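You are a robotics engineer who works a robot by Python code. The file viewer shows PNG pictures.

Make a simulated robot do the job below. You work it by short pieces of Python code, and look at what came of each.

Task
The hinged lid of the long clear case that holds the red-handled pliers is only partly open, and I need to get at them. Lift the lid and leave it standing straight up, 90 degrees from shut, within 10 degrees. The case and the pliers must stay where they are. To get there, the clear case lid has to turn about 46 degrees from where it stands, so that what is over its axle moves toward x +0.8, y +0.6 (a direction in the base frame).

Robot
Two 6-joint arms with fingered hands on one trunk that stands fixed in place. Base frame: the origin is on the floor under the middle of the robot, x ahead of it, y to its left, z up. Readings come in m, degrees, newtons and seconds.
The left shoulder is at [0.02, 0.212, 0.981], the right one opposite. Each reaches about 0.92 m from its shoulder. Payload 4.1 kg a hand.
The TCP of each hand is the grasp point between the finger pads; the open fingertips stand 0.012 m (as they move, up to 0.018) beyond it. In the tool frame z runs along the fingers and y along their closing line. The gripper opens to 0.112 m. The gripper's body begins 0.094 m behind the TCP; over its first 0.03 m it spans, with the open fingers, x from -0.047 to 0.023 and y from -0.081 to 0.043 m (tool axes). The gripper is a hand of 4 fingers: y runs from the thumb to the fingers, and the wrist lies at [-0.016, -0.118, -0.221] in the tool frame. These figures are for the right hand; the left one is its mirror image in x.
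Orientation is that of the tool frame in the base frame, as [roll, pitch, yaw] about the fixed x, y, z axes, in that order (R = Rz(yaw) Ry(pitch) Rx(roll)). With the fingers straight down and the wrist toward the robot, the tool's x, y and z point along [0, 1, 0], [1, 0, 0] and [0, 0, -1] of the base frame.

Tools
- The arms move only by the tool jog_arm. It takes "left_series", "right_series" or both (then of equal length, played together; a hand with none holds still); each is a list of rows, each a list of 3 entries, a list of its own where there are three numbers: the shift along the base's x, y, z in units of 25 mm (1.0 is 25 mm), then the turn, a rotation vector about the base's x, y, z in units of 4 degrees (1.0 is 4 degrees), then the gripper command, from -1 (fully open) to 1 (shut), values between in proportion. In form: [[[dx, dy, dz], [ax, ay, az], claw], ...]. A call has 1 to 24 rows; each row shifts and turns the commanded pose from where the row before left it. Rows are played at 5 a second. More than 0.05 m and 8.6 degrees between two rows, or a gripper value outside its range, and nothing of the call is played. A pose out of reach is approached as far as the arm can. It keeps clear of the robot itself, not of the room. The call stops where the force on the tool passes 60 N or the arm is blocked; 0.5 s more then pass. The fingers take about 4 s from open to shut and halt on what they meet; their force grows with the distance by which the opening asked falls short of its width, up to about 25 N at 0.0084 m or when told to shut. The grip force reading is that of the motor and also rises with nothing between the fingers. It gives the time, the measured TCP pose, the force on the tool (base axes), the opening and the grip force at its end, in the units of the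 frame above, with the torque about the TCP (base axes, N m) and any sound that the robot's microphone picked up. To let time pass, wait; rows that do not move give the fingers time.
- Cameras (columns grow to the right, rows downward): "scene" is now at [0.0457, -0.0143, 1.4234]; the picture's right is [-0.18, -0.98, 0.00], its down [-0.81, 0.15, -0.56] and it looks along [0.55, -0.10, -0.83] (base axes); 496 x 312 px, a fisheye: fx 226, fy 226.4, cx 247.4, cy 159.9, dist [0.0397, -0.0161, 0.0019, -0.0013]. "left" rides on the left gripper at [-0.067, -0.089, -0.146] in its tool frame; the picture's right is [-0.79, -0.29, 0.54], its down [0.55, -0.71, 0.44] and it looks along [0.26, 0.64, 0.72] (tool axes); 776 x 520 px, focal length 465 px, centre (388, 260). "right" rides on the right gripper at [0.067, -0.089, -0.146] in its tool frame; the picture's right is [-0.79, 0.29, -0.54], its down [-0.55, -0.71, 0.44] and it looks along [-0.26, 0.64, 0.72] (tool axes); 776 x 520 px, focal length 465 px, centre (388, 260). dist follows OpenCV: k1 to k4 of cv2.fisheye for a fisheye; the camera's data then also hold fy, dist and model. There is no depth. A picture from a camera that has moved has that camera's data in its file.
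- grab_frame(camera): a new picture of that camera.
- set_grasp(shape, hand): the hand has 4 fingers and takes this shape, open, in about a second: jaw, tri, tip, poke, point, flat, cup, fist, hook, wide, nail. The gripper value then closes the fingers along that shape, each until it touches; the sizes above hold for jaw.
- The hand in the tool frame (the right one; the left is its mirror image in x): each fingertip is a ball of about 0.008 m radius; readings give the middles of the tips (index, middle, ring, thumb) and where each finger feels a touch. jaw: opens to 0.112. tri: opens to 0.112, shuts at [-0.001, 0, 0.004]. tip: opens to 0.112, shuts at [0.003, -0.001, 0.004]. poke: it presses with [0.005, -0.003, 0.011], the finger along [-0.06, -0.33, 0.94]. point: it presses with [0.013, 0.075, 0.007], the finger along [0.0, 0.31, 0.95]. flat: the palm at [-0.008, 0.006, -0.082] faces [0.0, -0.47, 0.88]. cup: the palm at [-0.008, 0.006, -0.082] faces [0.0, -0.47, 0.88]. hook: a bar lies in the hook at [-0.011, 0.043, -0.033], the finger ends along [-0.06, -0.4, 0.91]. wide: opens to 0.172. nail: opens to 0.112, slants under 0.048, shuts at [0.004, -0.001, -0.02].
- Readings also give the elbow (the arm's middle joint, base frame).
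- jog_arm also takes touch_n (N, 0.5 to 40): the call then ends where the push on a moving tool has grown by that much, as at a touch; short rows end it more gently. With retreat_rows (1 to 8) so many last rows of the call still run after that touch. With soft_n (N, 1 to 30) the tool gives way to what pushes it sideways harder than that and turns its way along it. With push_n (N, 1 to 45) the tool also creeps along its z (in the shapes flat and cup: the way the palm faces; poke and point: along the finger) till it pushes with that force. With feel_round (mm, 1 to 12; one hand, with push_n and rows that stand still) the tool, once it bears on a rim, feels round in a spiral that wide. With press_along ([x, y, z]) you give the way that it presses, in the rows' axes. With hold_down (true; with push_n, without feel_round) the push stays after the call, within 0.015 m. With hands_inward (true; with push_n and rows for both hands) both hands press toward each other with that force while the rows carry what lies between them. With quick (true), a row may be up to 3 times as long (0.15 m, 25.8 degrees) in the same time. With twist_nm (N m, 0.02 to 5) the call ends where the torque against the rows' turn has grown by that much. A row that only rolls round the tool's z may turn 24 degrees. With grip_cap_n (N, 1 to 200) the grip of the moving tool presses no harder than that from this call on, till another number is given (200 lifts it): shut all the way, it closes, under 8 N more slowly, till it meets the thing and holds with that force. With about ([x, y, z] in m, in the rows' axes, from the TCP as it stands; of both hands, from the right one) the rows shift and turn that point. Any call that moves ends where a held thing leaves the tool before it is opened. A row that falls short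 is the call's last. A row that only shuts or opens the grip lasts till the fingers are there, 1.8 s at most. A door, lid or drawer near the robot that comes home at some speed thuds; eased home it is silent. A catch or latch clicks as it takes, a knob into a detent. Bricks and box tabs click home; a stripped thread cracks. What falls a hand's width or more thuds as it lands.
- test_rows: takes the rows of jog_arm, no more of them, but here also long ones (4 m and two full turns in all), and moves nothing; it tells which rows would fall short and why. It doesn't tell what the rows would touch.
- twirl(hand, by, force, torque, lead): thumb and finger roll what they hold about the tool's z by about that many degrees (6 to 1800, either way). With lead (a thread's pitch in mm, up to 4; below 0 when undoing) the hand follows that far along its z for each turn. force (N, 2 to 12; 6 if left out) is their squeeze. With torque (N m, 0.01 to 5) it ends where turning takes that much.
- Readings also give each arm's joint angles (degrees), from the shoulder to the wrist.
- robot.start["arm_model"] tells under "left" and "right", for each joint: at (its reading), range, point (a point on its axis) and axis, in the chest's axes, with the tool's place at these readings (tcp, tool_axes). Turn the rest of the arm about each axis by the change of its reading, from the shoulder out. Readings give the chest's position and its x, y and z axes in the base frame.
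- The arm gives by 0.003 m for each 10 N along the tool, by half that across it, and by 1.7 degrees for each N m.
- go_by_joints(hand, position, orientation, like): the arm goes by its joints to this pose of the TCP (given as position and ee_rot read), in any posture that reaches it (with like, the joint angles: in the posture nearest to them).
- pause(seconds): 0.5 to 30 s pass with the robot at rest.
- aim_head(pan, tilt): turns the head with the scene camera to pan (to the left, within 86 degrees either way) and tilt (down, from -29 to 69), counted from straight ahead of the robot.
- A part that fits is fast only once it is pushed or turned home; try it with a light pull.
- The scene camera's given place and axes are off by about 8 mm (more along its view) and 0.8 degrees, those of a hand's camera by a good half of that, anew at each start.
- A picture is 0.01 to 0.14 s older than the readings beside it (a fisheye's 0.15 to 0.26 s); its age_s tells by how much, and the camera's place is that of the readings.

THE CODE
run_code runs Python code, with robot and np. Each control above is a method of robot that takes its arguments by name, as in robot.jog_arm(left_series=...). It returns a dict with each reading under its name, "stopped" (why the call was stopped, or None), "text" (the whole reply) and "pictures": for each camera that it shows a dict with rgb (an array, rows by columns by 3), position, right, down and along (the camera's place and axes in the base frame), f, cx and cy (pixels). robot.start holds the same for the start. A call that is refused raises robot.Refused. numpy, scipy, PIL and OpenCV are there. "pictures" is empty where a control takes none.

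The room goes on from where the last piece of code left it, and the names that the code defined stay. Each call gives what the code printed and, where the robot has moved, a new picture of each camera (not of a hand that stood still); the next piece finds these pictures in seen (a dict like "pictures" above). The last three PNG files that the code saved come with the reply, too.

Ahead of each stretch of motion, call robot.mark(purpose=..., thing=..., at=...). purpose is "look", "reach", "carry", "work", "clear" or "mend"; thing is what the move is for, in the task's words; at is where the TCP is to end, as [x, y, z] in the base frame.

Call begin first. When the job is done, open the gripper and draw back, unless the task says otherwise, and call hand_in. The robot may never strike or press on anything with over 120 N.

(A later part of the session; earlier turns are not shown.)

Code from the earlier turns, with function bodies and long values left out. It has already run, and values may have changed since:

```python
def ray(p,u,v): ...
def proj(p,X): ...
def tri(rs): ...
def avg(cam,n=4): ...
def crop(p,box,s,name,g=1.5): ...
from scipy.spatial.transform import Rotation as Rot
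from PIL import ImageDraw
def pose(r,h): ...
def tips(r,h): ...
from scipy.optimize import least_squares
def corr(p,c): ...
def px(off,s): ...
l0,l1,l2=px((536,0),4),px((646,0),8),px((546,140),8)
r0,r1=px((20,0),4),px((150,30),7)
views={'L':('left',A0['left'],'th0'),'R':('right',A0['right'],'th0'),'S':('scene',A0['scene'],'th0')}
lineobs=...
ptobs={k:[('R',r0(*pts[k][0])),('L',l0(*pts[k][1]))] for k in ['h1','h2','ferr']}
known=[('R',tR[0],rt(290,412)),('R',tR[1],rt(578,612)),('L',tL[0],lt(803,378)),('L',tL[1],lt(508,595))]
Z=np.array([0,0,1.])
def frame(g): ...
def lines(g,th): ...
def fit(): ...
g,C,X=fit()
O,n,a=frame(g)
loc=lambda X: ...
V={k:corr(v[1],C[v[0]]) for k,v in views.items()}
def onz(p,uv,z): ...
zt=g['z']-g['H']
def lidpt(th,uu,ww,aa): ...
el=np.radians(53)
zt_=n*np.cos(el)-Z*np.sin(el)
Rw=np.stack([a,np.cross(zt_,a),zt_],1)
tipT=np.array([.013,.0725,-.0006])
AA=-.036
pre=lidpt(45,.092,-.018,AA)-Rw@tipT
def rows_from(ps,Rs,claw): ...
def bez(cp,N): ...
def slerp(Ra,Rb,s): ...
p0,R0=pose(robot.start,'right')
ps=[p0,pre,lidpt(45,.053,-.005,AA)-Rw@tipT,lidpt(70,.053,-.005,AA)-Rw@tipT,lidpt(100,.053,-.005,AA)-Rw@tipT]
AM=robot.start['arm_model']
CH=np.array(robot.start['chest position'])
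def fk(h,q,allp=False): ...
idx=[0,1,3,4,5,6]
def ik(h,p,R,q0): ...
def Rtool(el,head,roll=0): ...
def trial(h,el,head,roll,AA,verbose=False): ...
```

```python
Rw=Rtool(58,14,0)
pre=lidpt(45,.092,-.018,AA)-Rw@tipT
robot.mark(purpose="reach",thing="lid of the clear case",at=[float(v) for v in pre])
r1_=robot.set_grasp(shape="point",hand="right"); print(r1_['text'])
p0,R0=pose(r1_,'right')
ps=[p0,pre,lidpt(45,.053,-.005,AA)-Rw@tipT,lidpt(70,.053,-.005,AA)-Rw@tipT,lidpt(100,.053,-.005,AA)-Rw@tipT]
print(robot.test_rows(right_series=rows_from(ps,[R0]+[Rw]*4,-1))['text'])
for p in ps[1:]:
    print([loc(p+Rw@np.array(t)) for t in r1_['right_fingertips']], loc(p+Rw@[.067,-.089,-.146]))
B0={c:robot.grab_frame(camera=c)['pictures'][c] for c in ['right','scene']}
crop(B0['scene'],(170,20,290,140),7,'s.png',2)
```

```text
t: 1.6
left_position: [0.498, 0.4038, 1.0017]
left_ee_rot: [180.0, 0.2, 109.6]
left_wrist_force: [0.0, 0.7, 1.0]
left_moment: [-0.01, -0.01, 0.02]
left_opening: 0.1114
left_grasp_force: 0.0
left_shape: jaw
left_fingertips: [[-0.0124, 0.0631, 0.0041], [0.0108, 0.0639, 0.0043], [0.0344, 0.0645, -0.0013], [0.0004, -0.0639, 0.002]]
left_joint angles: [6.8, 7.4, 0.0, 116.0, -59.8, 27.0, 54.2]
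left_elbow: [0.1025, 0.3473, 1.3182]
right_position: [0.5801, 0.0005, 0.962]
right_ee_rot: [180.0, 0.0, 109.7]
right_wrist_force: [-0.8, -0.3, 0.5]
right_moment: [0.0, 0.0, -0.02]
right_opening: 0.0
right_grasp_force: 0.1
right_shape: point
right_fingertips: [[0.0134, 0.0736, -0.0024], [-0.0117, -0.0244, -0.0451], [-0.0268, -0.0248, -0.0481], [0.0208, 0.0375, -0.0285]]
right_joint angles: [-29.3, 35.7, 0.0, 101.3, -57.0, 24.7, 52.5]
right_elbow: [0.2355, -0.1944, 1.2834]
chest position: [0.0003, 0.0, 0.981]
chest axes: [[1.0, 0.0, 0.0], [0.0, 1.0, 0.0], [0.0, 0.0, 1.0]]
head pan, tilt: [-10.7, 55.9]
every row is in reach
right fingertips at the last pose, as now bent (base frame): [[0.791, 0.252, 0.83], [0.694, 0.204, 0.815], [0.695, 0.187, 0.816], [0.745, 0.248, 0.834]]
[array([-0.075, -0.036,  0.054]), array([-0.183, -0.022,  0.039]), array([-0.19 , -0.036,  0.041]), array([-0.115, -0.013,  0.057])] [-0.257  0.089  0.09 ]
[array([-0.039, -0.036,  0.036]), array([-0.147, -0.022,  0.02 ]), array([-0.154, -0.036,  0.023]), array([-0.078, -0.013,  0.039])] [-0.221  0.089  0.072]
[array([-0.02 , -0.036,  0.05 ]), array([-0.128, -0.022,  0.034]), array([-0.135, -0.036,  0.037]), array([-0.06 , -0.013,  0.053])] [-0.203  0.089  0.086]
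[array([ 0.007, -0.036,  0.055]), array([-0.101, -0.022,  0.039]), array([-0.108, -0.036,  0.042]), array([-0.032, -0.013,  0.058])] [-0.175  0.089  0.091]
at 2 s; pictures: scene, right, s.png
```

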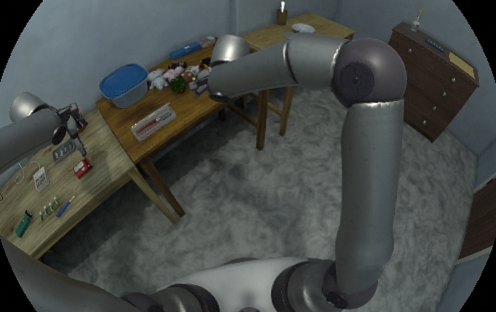

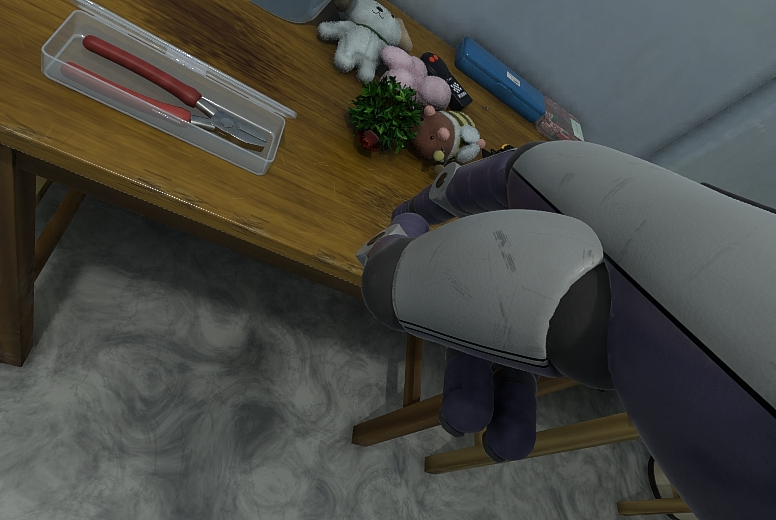

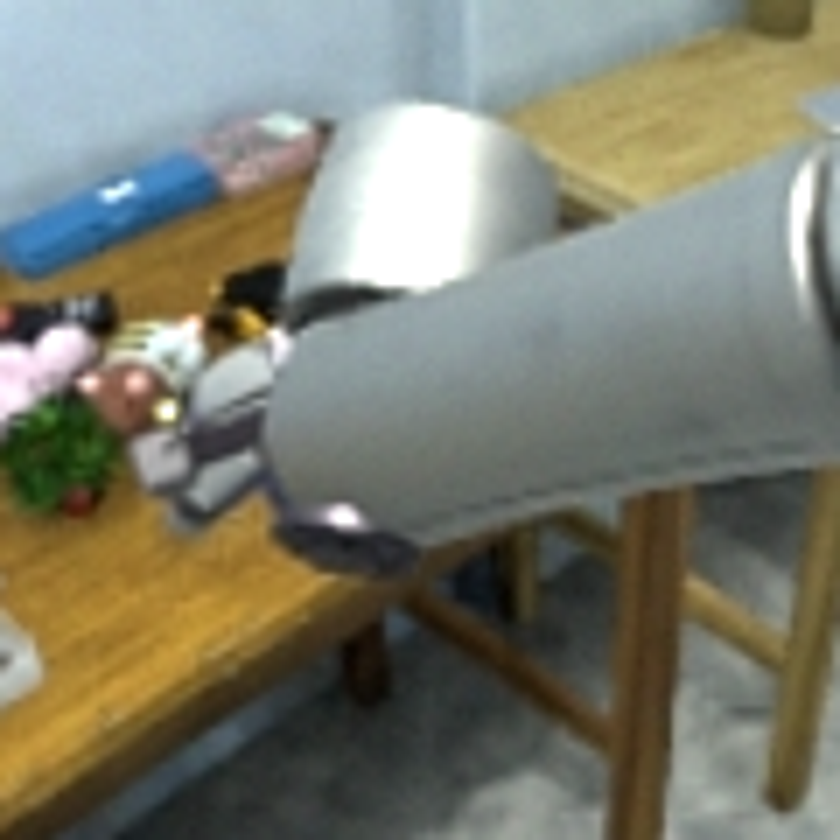

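```python
tipT=np.array(r1_['right_fingertips'][0])
pre=lidpt(45,.090,-.018,AA)-Rw@tipT
ins=lidpt(45,.054,-.012,AA)-Rw@tipT
dirn=(ins-pre)/np.linalg.norm(ins-pre)
ps,s=bez([p0,pre-.10*dirn,pre],16)
rows=rows_from(ps,slerp(R0,Rw,s),-1)
robot.mark(purpose="reach",thing="lid of the clear case",at=[float(v) for v in pre])
r2=robot.jog_arm(right_series=rows)
def show(r):
    print(r['stopped'],{k:r[k] for k in r if k.startswith('right')}); print('tip',loc(tips(r,'right')[0]))
show(r2); print(pre)
A1={c:avg(c,2) for c in ['left','right','scene']}
crop(A1['left'],(536,0,776,260),4,'l.png')
```

```text
None {'right_position': [0.668, 0.179, 0.7848], 'right_ee_rot': [148.4, -0.1, 104.2], 'right_wrist_force': [-0.1, 0.2, -0.5], 'right_moment': [0.0, 0.0, 0.0], 'right_opening': 0.0, 'right_grasp_force': 0.0, 'right_shape': 'point', 'right_fingertips': [[0.0134, 0.0719, -0.0016], [-0.0111, -0.0257, -0.05], [-0.0262, -0.0269, -0.0572], [0.0201, 0.034, -0.0301]], 'right_joint angles': [-26.1, 73.8, 0.0, 87.2, -154.7, 47.6, 149.7], 'right_elbow': [0.3503, -0.0853, 1.0992], "right joints allow a turn about the tool's z of": [80.0, -10.0]}
tip [-0.074 -0.037  0.048]
[0.667 0.18  0.786]
at 5 s; pictures: scene, right, l.png
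```

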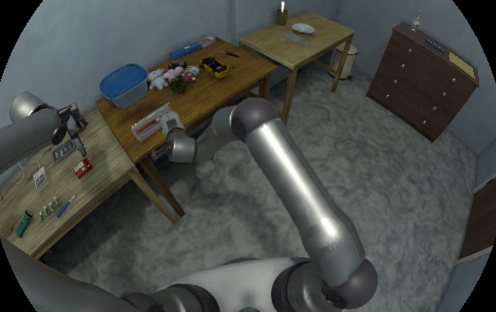

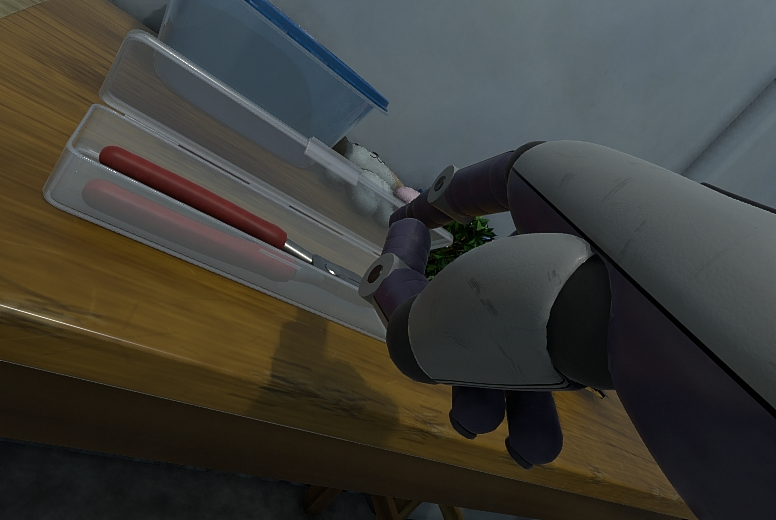

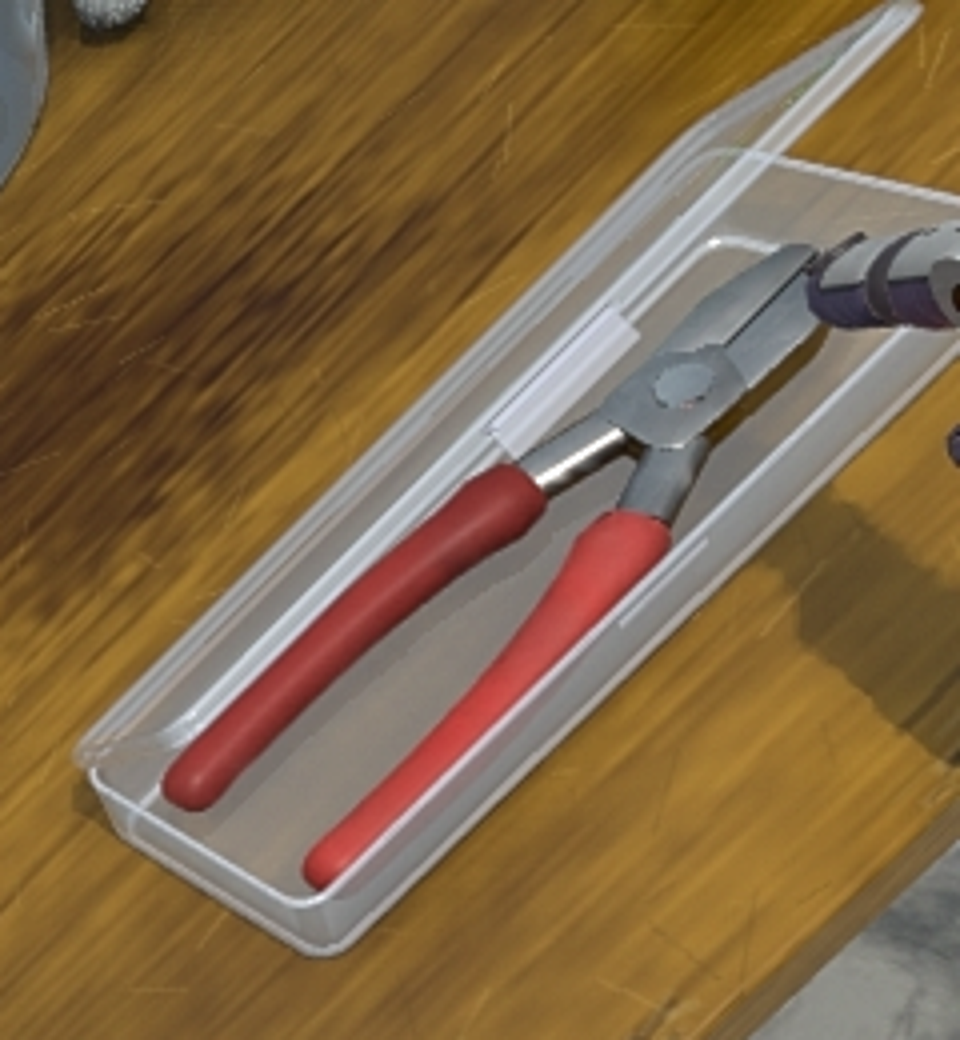

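```python
def overlay(p,cam,box,s,name,ths,r=None,gain=2):
    q=corr(p,C[cam]); im=crop(p,box,s,None,gain); d=ImageDraw.Draw(im); O,n,a=frame(g)
    L,W,H,t,e=[g[k] for k in 'LWHte']
    def poly(Xs,col): d.line([tuple((uv+.5-box[:2])*s) for uv in proj(q,np.array(Xs+[Xs[0]]))],fill=col)
    for h in (0,H): poly([O+a*L/2-h*Z,O-a*L/2-h*Z,O-a*L/2-W*n-h*Z,O+a*L/2-W*n-h*Z],(0,255,0))
    for th,col in zip(ths,[(255,255,0),(255,0,255),(0,255,255)]):
        for ww in (0,t):
            poly([lidpt(th,uu+g['hn'],ww-g['hz'],aa*(L/2+e)) for uu,aa in [(-e,1),(-e,-1),(W+e,-1),(W+e,1)]],col)
    if r is not None:
        for Xt in tips(r,'right'):
            c=(proj(q,Xt)[0]+.5-box[:2])*s; rr=.008*q['f']/((Xt-q['position'])@q['along'])*s
            d.ellipse([c[0]-rr,c[1]-rr,c[0]+rr,c[1]+rr],outline=(255,0,0))
    im.save(name)
overlay(A1['right'],'right',(30,10,480,350),3,'o.png',[45],r2)
crop(A1['right'],(30,15,250,245),5,'c1.png',2)
crop(A1['right'],(250,110,470,350),5,'c2.png',2)
print((proj(corr(A1['left'],C['left']),tips(r2,'right')[0])+.5-[536,0])*4)
```

```text
[[851.085 278.158]]
at 5 s; pictures: o.png, c1.png, c2.png
```

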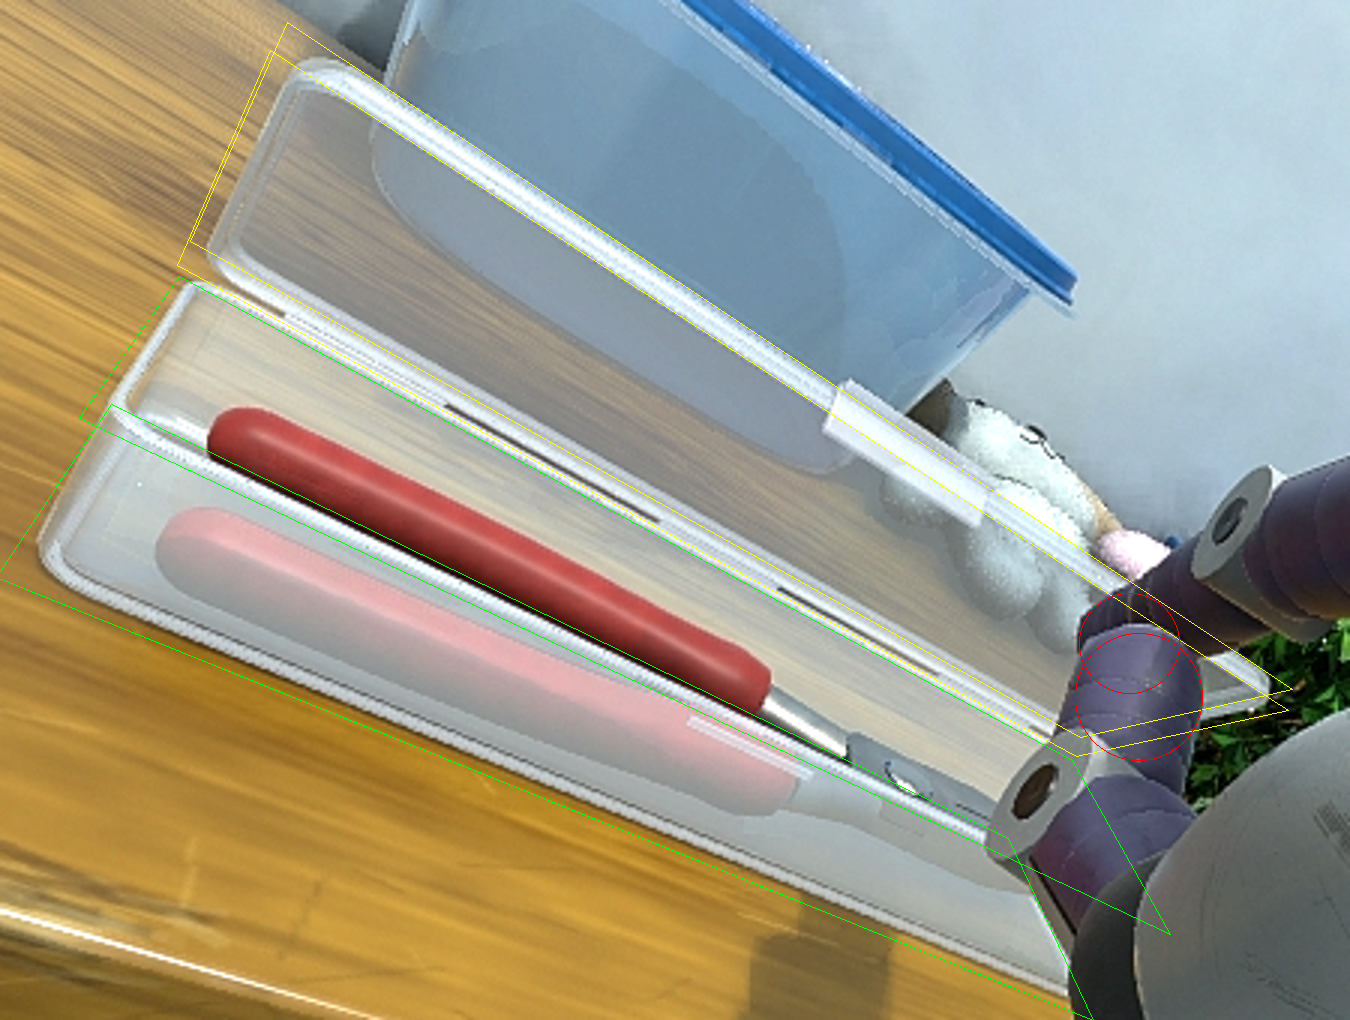

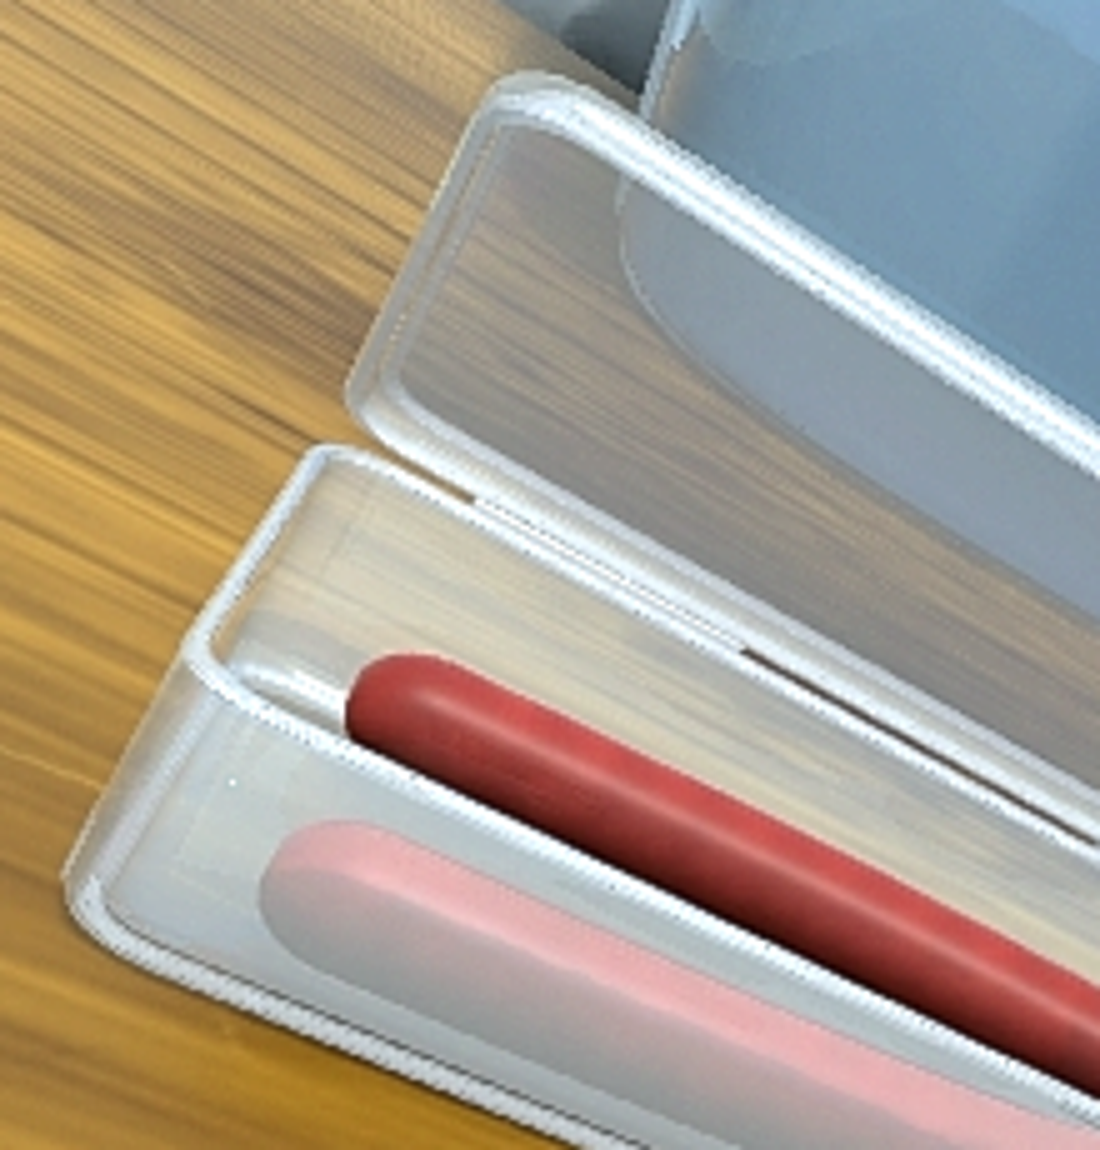

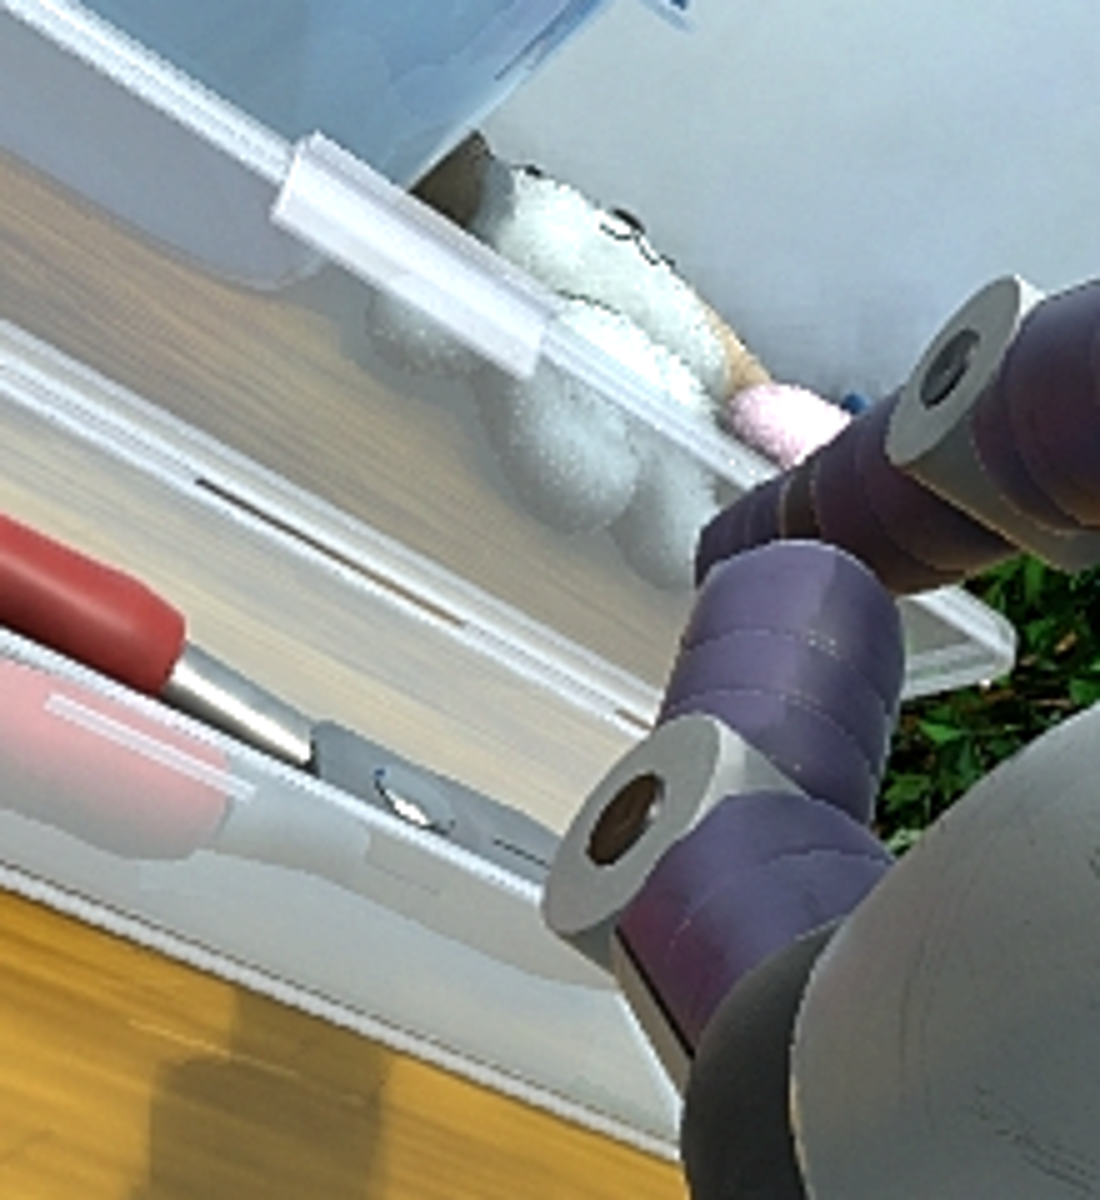

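```python
c1,c2=px((30,15),5),px((250,110),5)
views['R1']=('right',A1['right'],'th0')
lineobs+=[('R1','rimN',[c1(300,730),c1(1050,1090),c2(520,890)]),('R1','rimF',[c1(400,475),c1(1050,830),c2(620,722)]),('R1','rimL',[c1(295,485),c1(215,615)]),
('R1','botN',[c1(150,985),c1(560,1143),c2(660,1160)]),('R1','lidFT',[c1(620,108),c1(1090,415),c2(280,140),c2(760,455)]),('R1','lidFB',[c1(620,165),c1(1090,475),c2(270,182),c2(720,475)]),
('R1','lidLB',[c1(465,135),c1(360,360)])]
ptobs['tabL'].append(('R1',c2(272,217))); ptobs['tabR'].append(('R1',c2(530,378))); ptobs['jaw'].append(('R1',c2(495,840)))
known.append(('L',tips(r2,'right')[0],l0(850,285)))
g,C,X=fit(); O,n,a=frame(g); print(np.degrees(g['th0']),loc(tips(r2,'right')[0]))
tipT=np.array(r2['right_fingertips'][0]); th0=np.degrees(g['th0'])
cur=tips(r2,'right')[0]
way=[(th0,.085,-.018),(th0,.076,-.018),(th0,.066,-.017),(th0,.058,-.015),(th0,.054,-.012),(th0,.053,-.009),(th0,.053,-.006)]+[(t,.053,-.005) for t in np.linspace(th0+2,65,7)]
tp=[cur]+[lidpt(*w,AA) for w in way]
print(np.array([loc(t) for t in tp]))
assert abs(th0-44.5)<3 and np.linalg.norm(tp[1]-tp[0])<.012
robot.mark(purpose="work",thing="lid of the clear case",at=[float(v) for v in tp[-1]-Rw@tipT])
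r3=robot.jog_arm(right_series=rows_from(tp,[Rw]*len(tp),-1),touch_n=6)
show(r3)
A2={c:avg(c,2) for c in ['left','right']}
overlay(A2['right'],'right',(0,0,480,380),3,'o.png',[65],r3)
overlay(A2['left'],'left',(536,0,776,260),4,'l.png',[65],r3,1.5)
```

```text
{'x': (0.7648, 0.0017), 'y': (0.2791, 0.0008), 'z': (0.7767, 0.0009), 'psi': (0.6005, 0.004), 'L': (0.1932, 0.0008), 'W': (0.0637, 0.0006), 'H': (0.0251, 0.0004), 't': (0.0049, 0.0003), 'e': (0.0004, 0.0004), 'hn': (0.0018, 0.0009), 'hz': (-0.0005, 0.0009), 'th0': (0.7816, 0.0091)}
{'left': array([ 0.003,  0.003,  0.002, -0.002,  0.004, -0.002]), 'right': array([ 0.   , -0.002, -0.006,  0.005,  0.01 , -0.006]), 'scene': array([-0.   ,  0.001, -0.   , -0.002, -0.002, -0.001])}
rms 0.7470363989429659 3.696932337473657
44.78079326149423 [-0.075 -0.036  0.047]
[[-0.075 -0.036  0.047]
 [-0.071 -0.036  0.047]
 [-0.065 -0.036  0.04 ]
 [-0.057 -0.036  0.034]
 [-0.05  -0.036  0.03 ]
 [-0.045 -0.036  0.029]
 [-0.042 -0.036  0.03 ]
 [-0.04  -0.036  0.033]
 [-0.038 -0.036  0.035]
 [-0.036 -0.036  0.037]
 [-0.034 -0.036  0.039]
 [-0.032 -0.036  0.041]
 [-0.03  -0.036  0.042]
 [-0.028 -0.036  0.044]
 [-0.025 -0.036  0.045]]
None {'right_position': [0.7074, 0.2063, 0.7834], 'right_ee_rot': [148.0, 0.1, 104.2], 'right_wrist_force': [-0.6, -0.7, 0.0], 'right_moment': [-0.02, -0.03, -0.02], 'right_opening': 0.0, 'right_grasp_force': 0.0, 'right_shape': 'point', 'right_fingertips': [[0.0134, 0.0719, -0.0016], [-0.0111, -0.0257, -0.05], [-0.0262, -0.0269, -0.0572], [0.0201, 0.034, -0.0301]], 'right_joint angles': [-26.9, 80.4, 0.0, 71.4, -149.2, 40.0, 143.0], 'right_elbow': [0.357, -0.0636, 1.0642], "right joints allow a turn about the tool's z of": [50.0, -10.0]}
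tip [-0.027 -0.036  0.046]
at 9 s; pictures: scene, right, o.png, l.png
```

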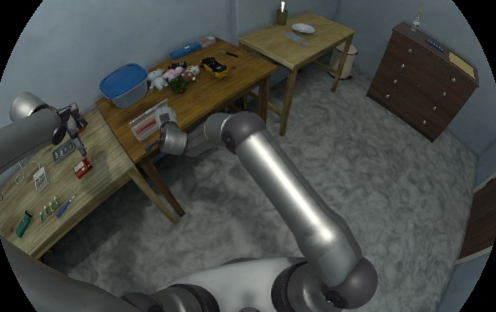

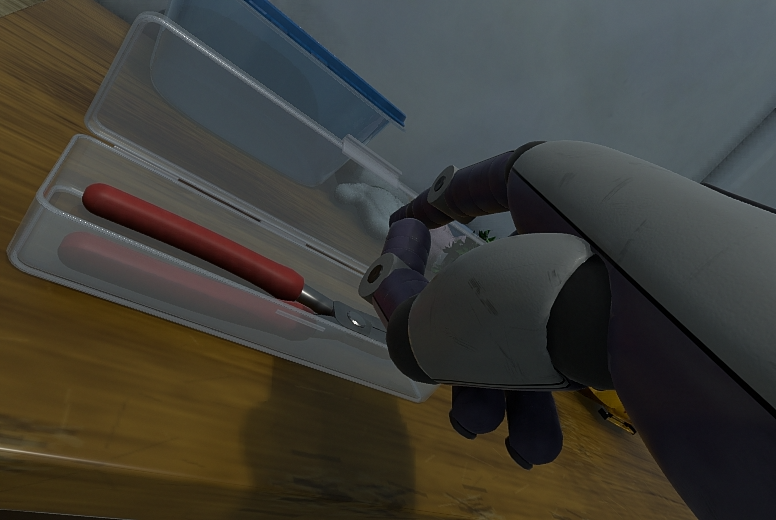

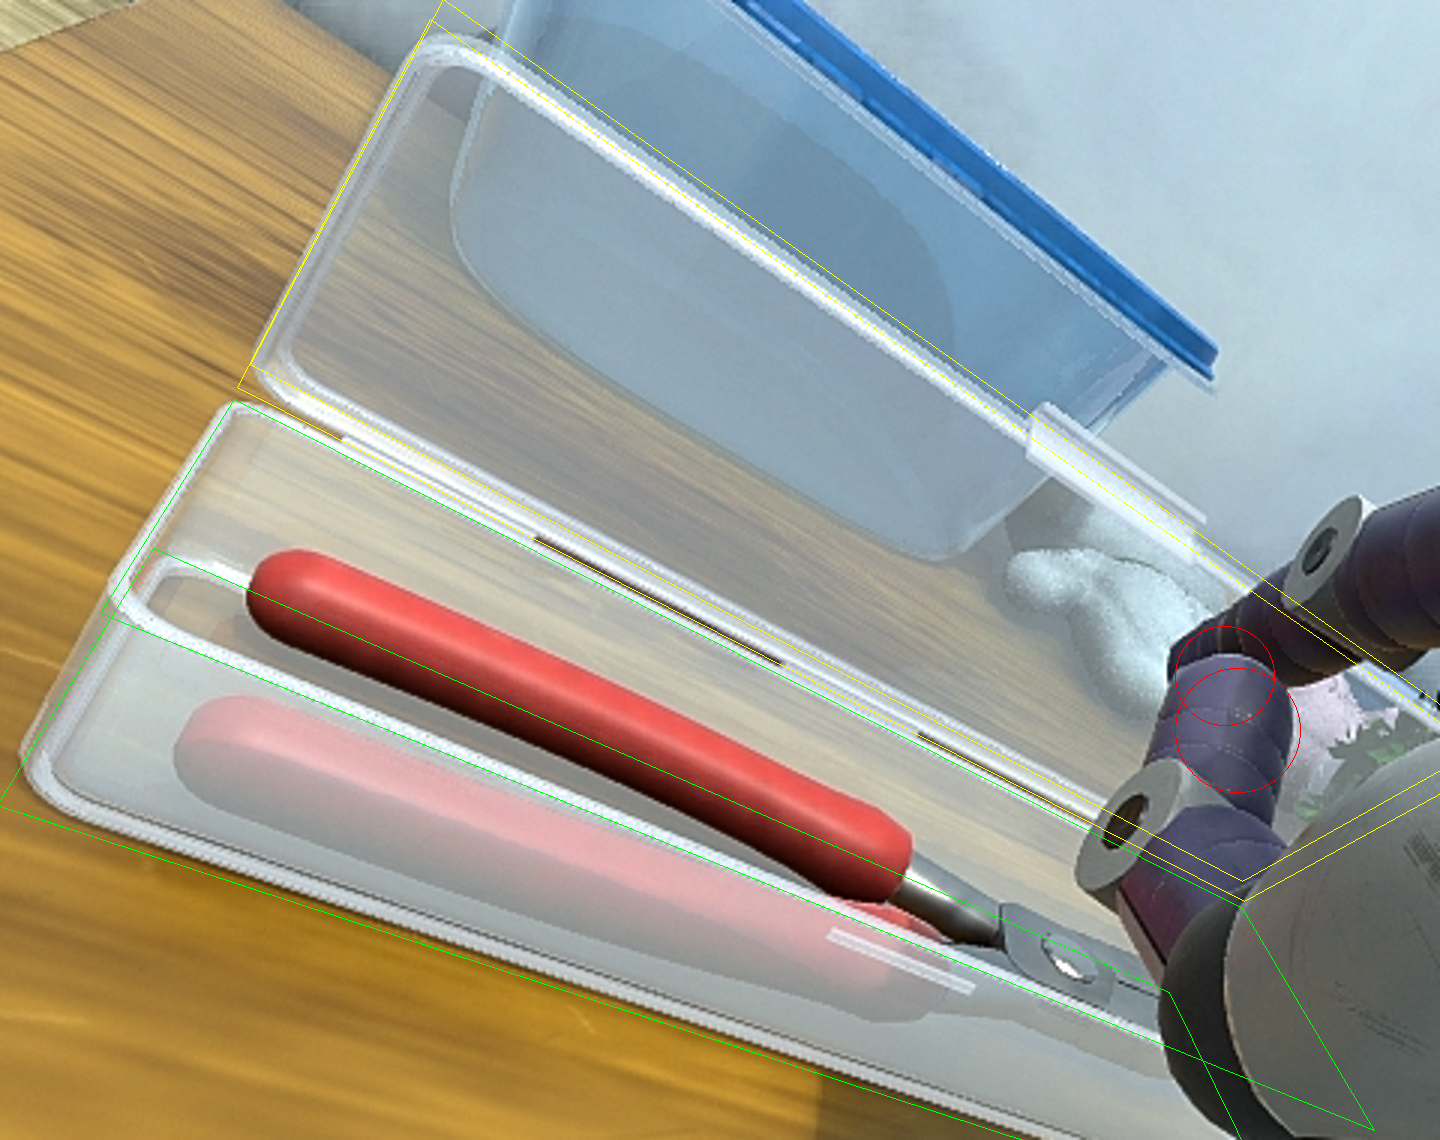

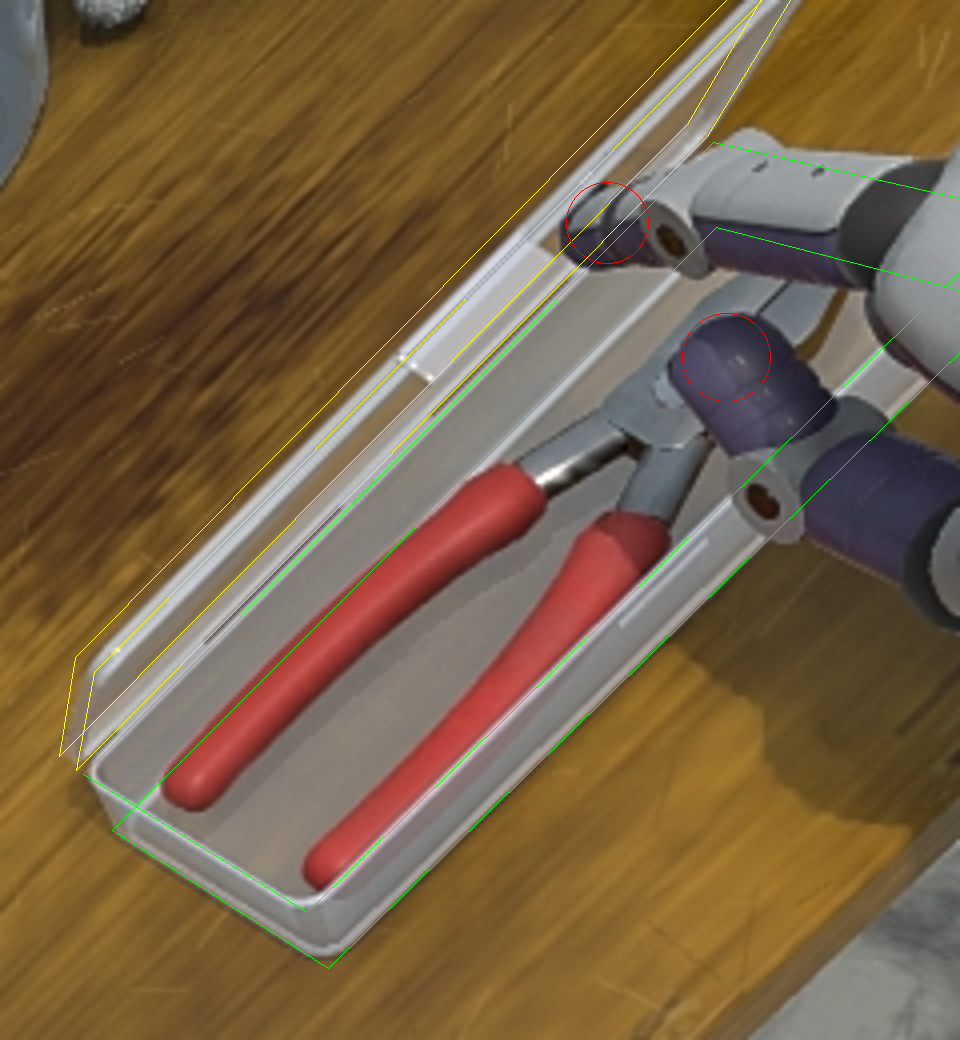

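```python
tp=[lidpt(t,.053,-.005,AA) for t in np.linspace(65,92,9)]
robot.mark(purpose="work",thing="lid of the clear case",at=[float(v) for v in tp[-1]-Rw@tipT])
r4=robot.jog_arm(right_series=rows_from(tp,[Rw]*len(tp),-1),touch_n=6)
show(r4)
A3={c:avg(c,2) for c in ['left','right']}
overlay(A3['right'],'right',(0,0,480,380),3,'o.png',[90],r4)
overlay(A3['left'],'left',(516,0,776,260),4,'l.png',[90],r4,1.5)
crop(A3['left'],(516,0,776,260),4,'l2.png')
```

```text
None {'right_position': [0.7283, 0.2215, 0.7907], 'right_ee_rot': [148.0, 0.1, 104.2], 'right_wrist_force': [0.6, 0.0, -0.1], 'right_moment': [0.04, 0.0, 0.02], 'right_opening': 0.0, 'right_grasp_force': 0.1, 'right_shape': 'point', 'right_fingertips': [[0.0134, 0.0719, -0.0016], [-0.0111, -0.0257, -0.05], [-0.0262, -0.0269, -0.0572], [0.0201, 0.034, -0.0301]], 'right_joint angles': [-27.7, 83.6, 0.0, 62.2, -143.9, 35.2, 137.1], 'right_elbow': [0.3506, -0.0507, 1.0447], "right joints allow a turn about the tool's z of": [40.0, -20.0]}
tip [-0.002 -0.035  0.053]
at 11 s; pictures: scene, right, o.png, l.png, l2.png
```

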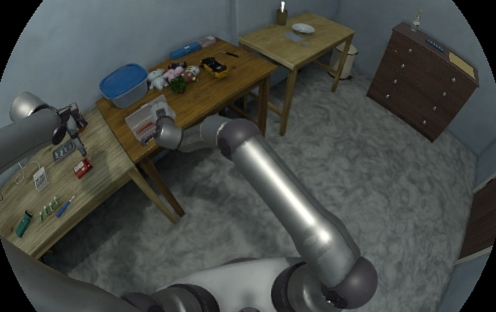

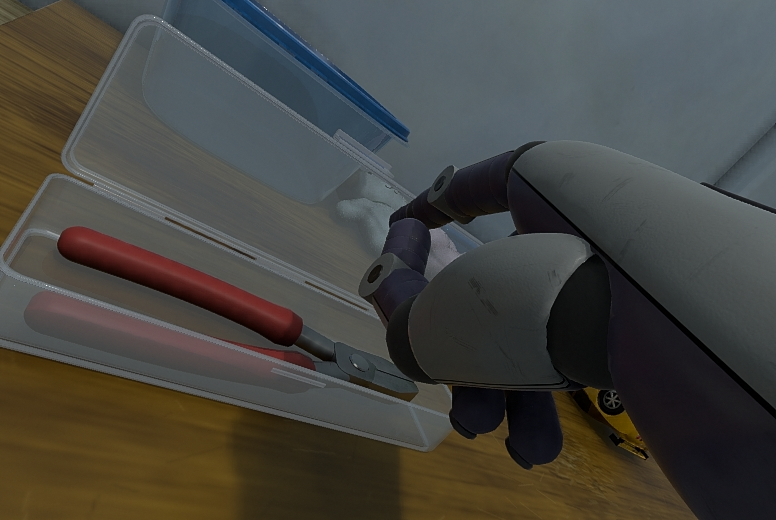

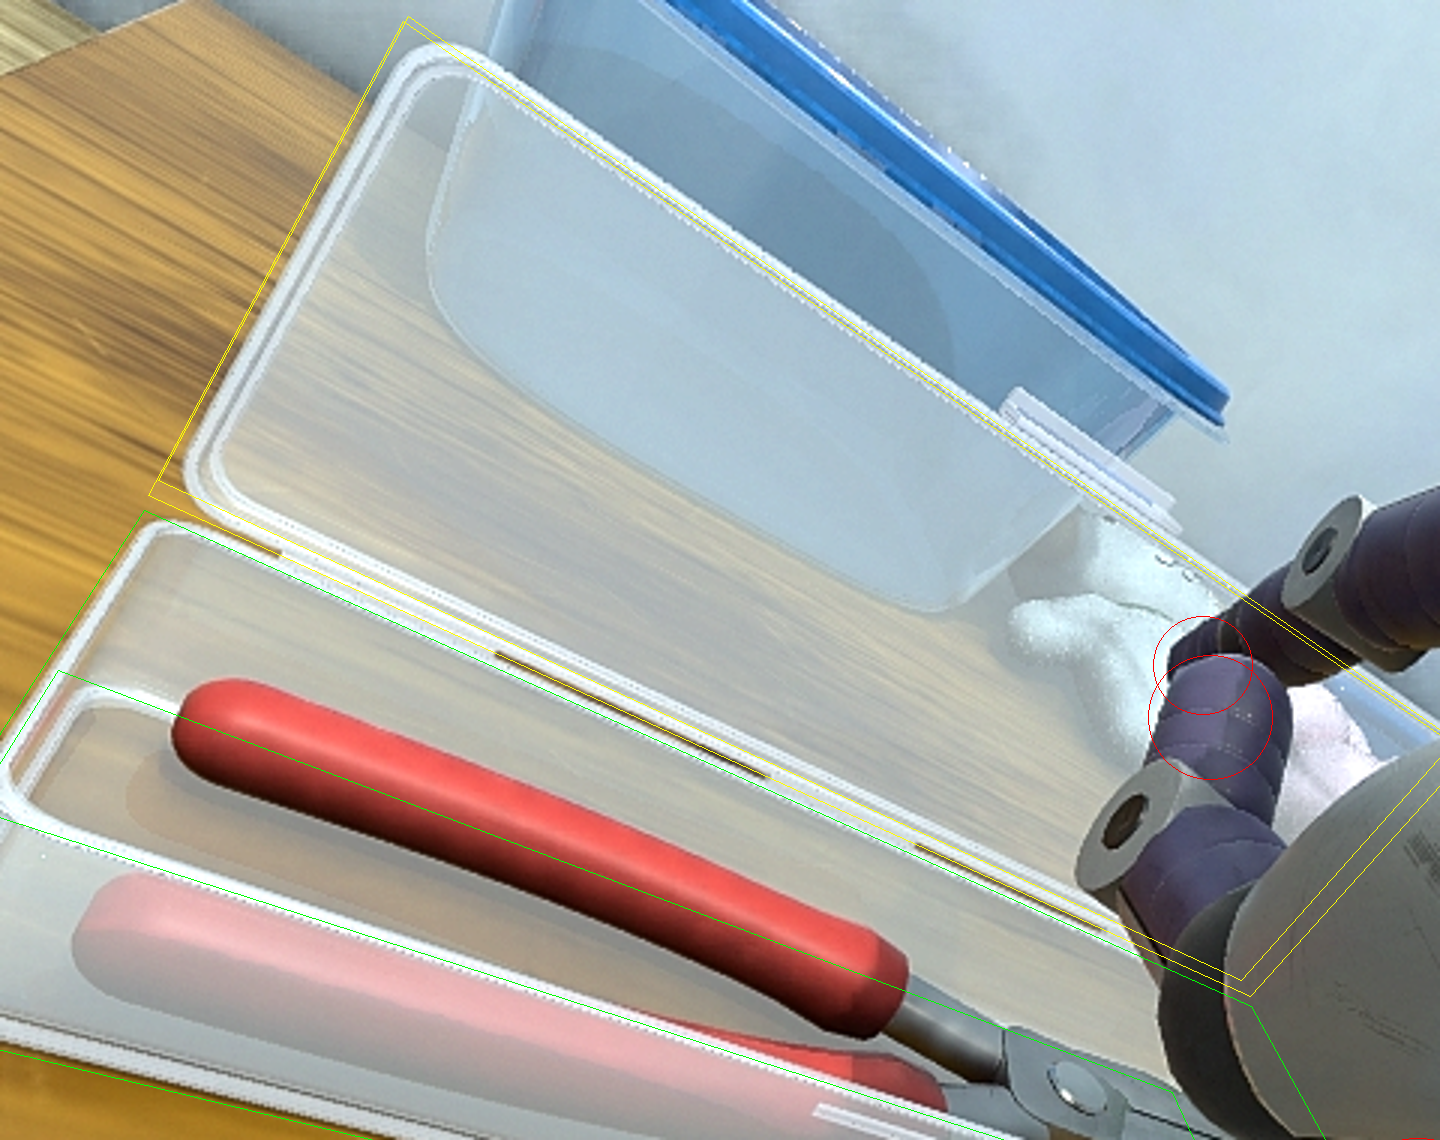

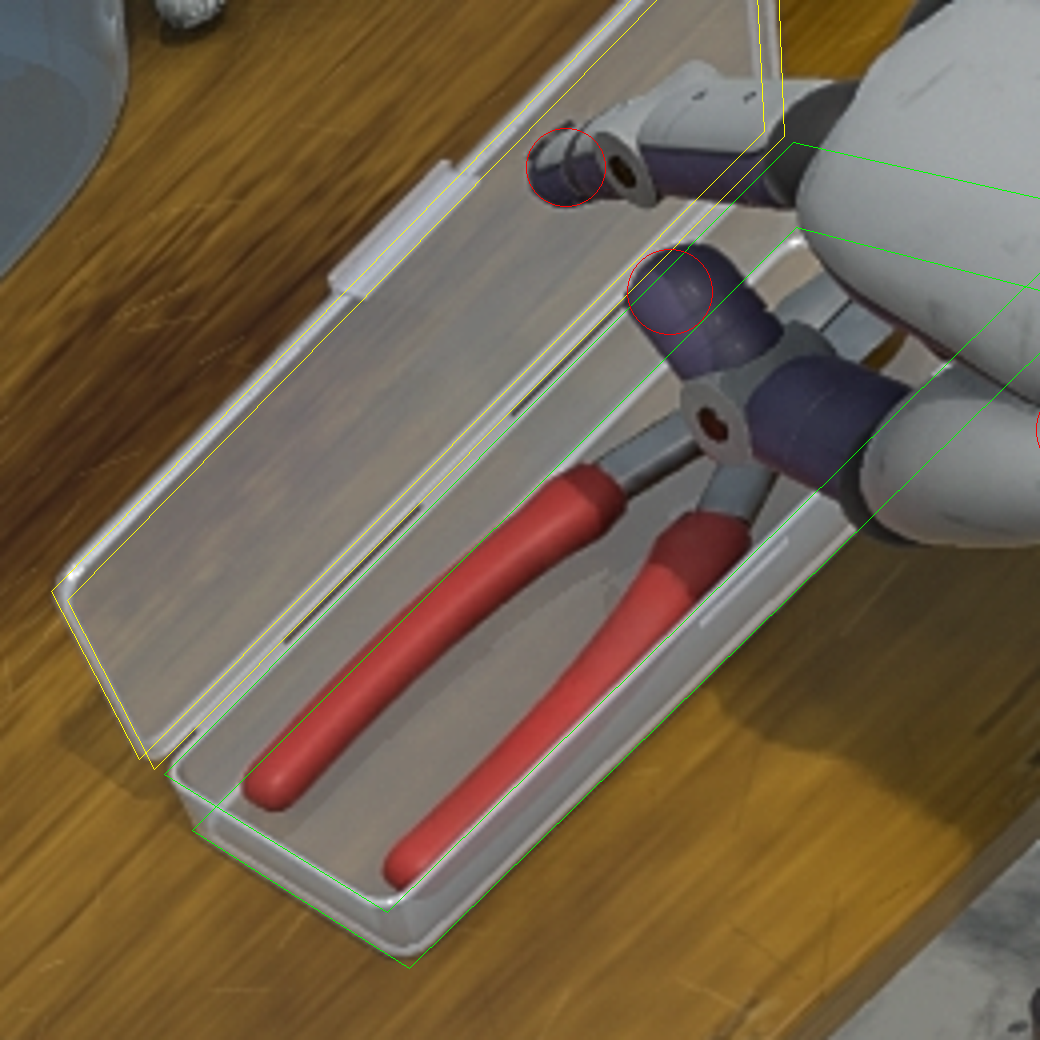

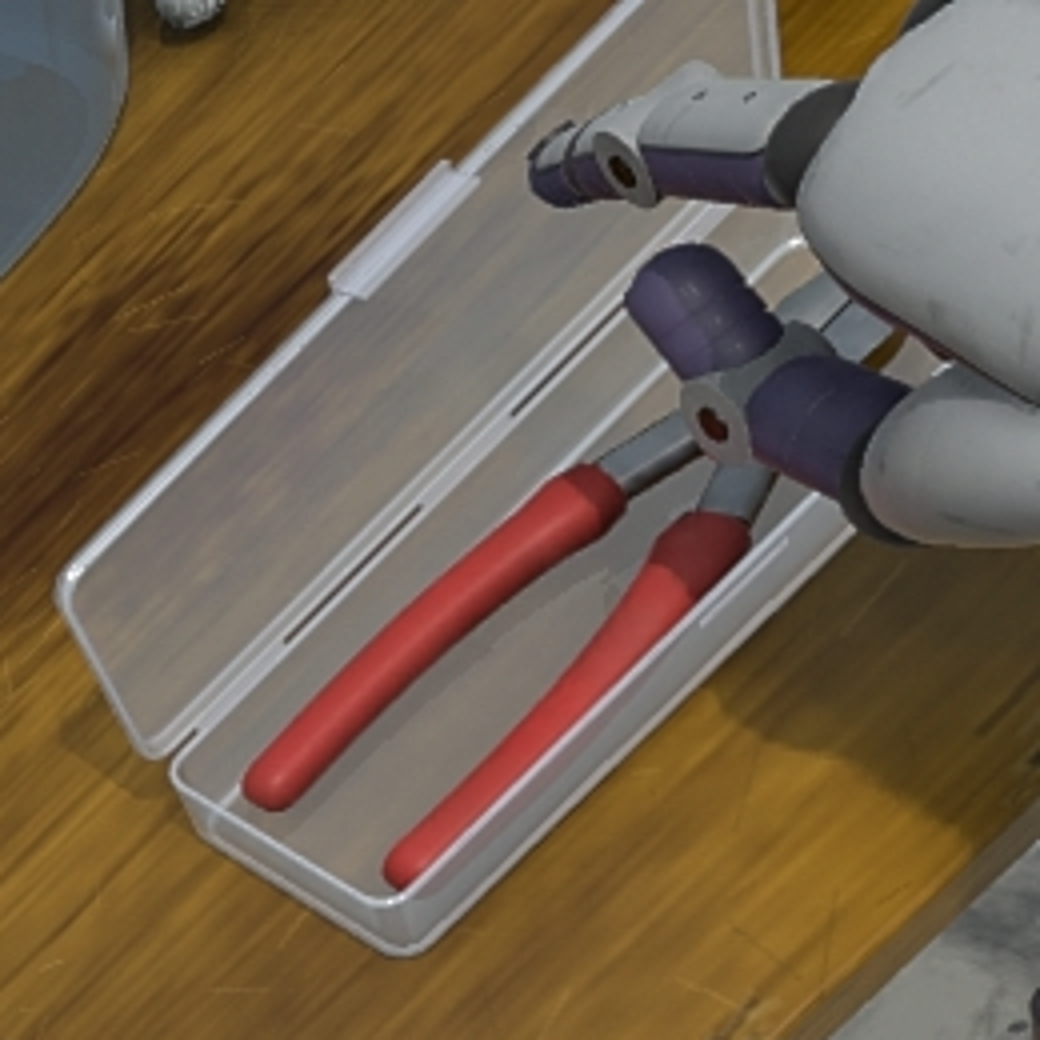

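```python
p4,_=pose(r4,'right'); end=p4-.14*n+.08*Z
ps,s=bez([p4,p4-.07*n,end],10)
rows=rows_from(ps,[Rw]*len(ps),-1)
t=robot.test_rows(right_series=rows)['text']; print(t)
assert 'every row is in reach' in t
robot.mark(purpose="clear",thing="lid of the clear case",at=[float(v) for v in end])
r5=robot.jog_arm(right_series=rows); show(r5)
A4={c:avg(c,2) for c in ['left','right']}
overlay(A4['left'],'left',(516,0,776,260),4,'l.png',[90,80,100],None,1.5)
```

```text
every row is in reach
right fingertips at the last pose, as now bent (base frame): [[0.669, 0.169, 0.91], [0.569, 0.12, 0.9], [0.568, 0.103, 0.905], [0.621, 0.165, 0.914]]
None {'right_position': [0.6125, 0.1415, 0.8724], 'right_ee_rot': [147.8, 0.2, 104.1], 'right_wrist_force': [-1.0, -0.9, -0.1], 'right_moment': [-0.01, -0.02, 0.0], 'right_opening': 0.0, 'right_grasp_force': 0.0, 'right_shape': 'point', 'right_fingertips': [[0.0134, 0.0719, -0.0016], [-0.0111, -0.0257, -0.05], [-0.0262, -0.0269, -0.0572], [0.0201, 0.034, -0.0301]], 'right_joint angles': [-28.5, 57.2, 0.0, 107.4, -153.4, 51.6, 151.0], 'right_elbow': [0.3096, -0.1215, 1.1961], "right joints allow a turn about the tool's z of": [120.0, -10.0]}
tip [-0.142 -0.036  0.135]
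at 13 s; pictures: scene, right, l.png
```

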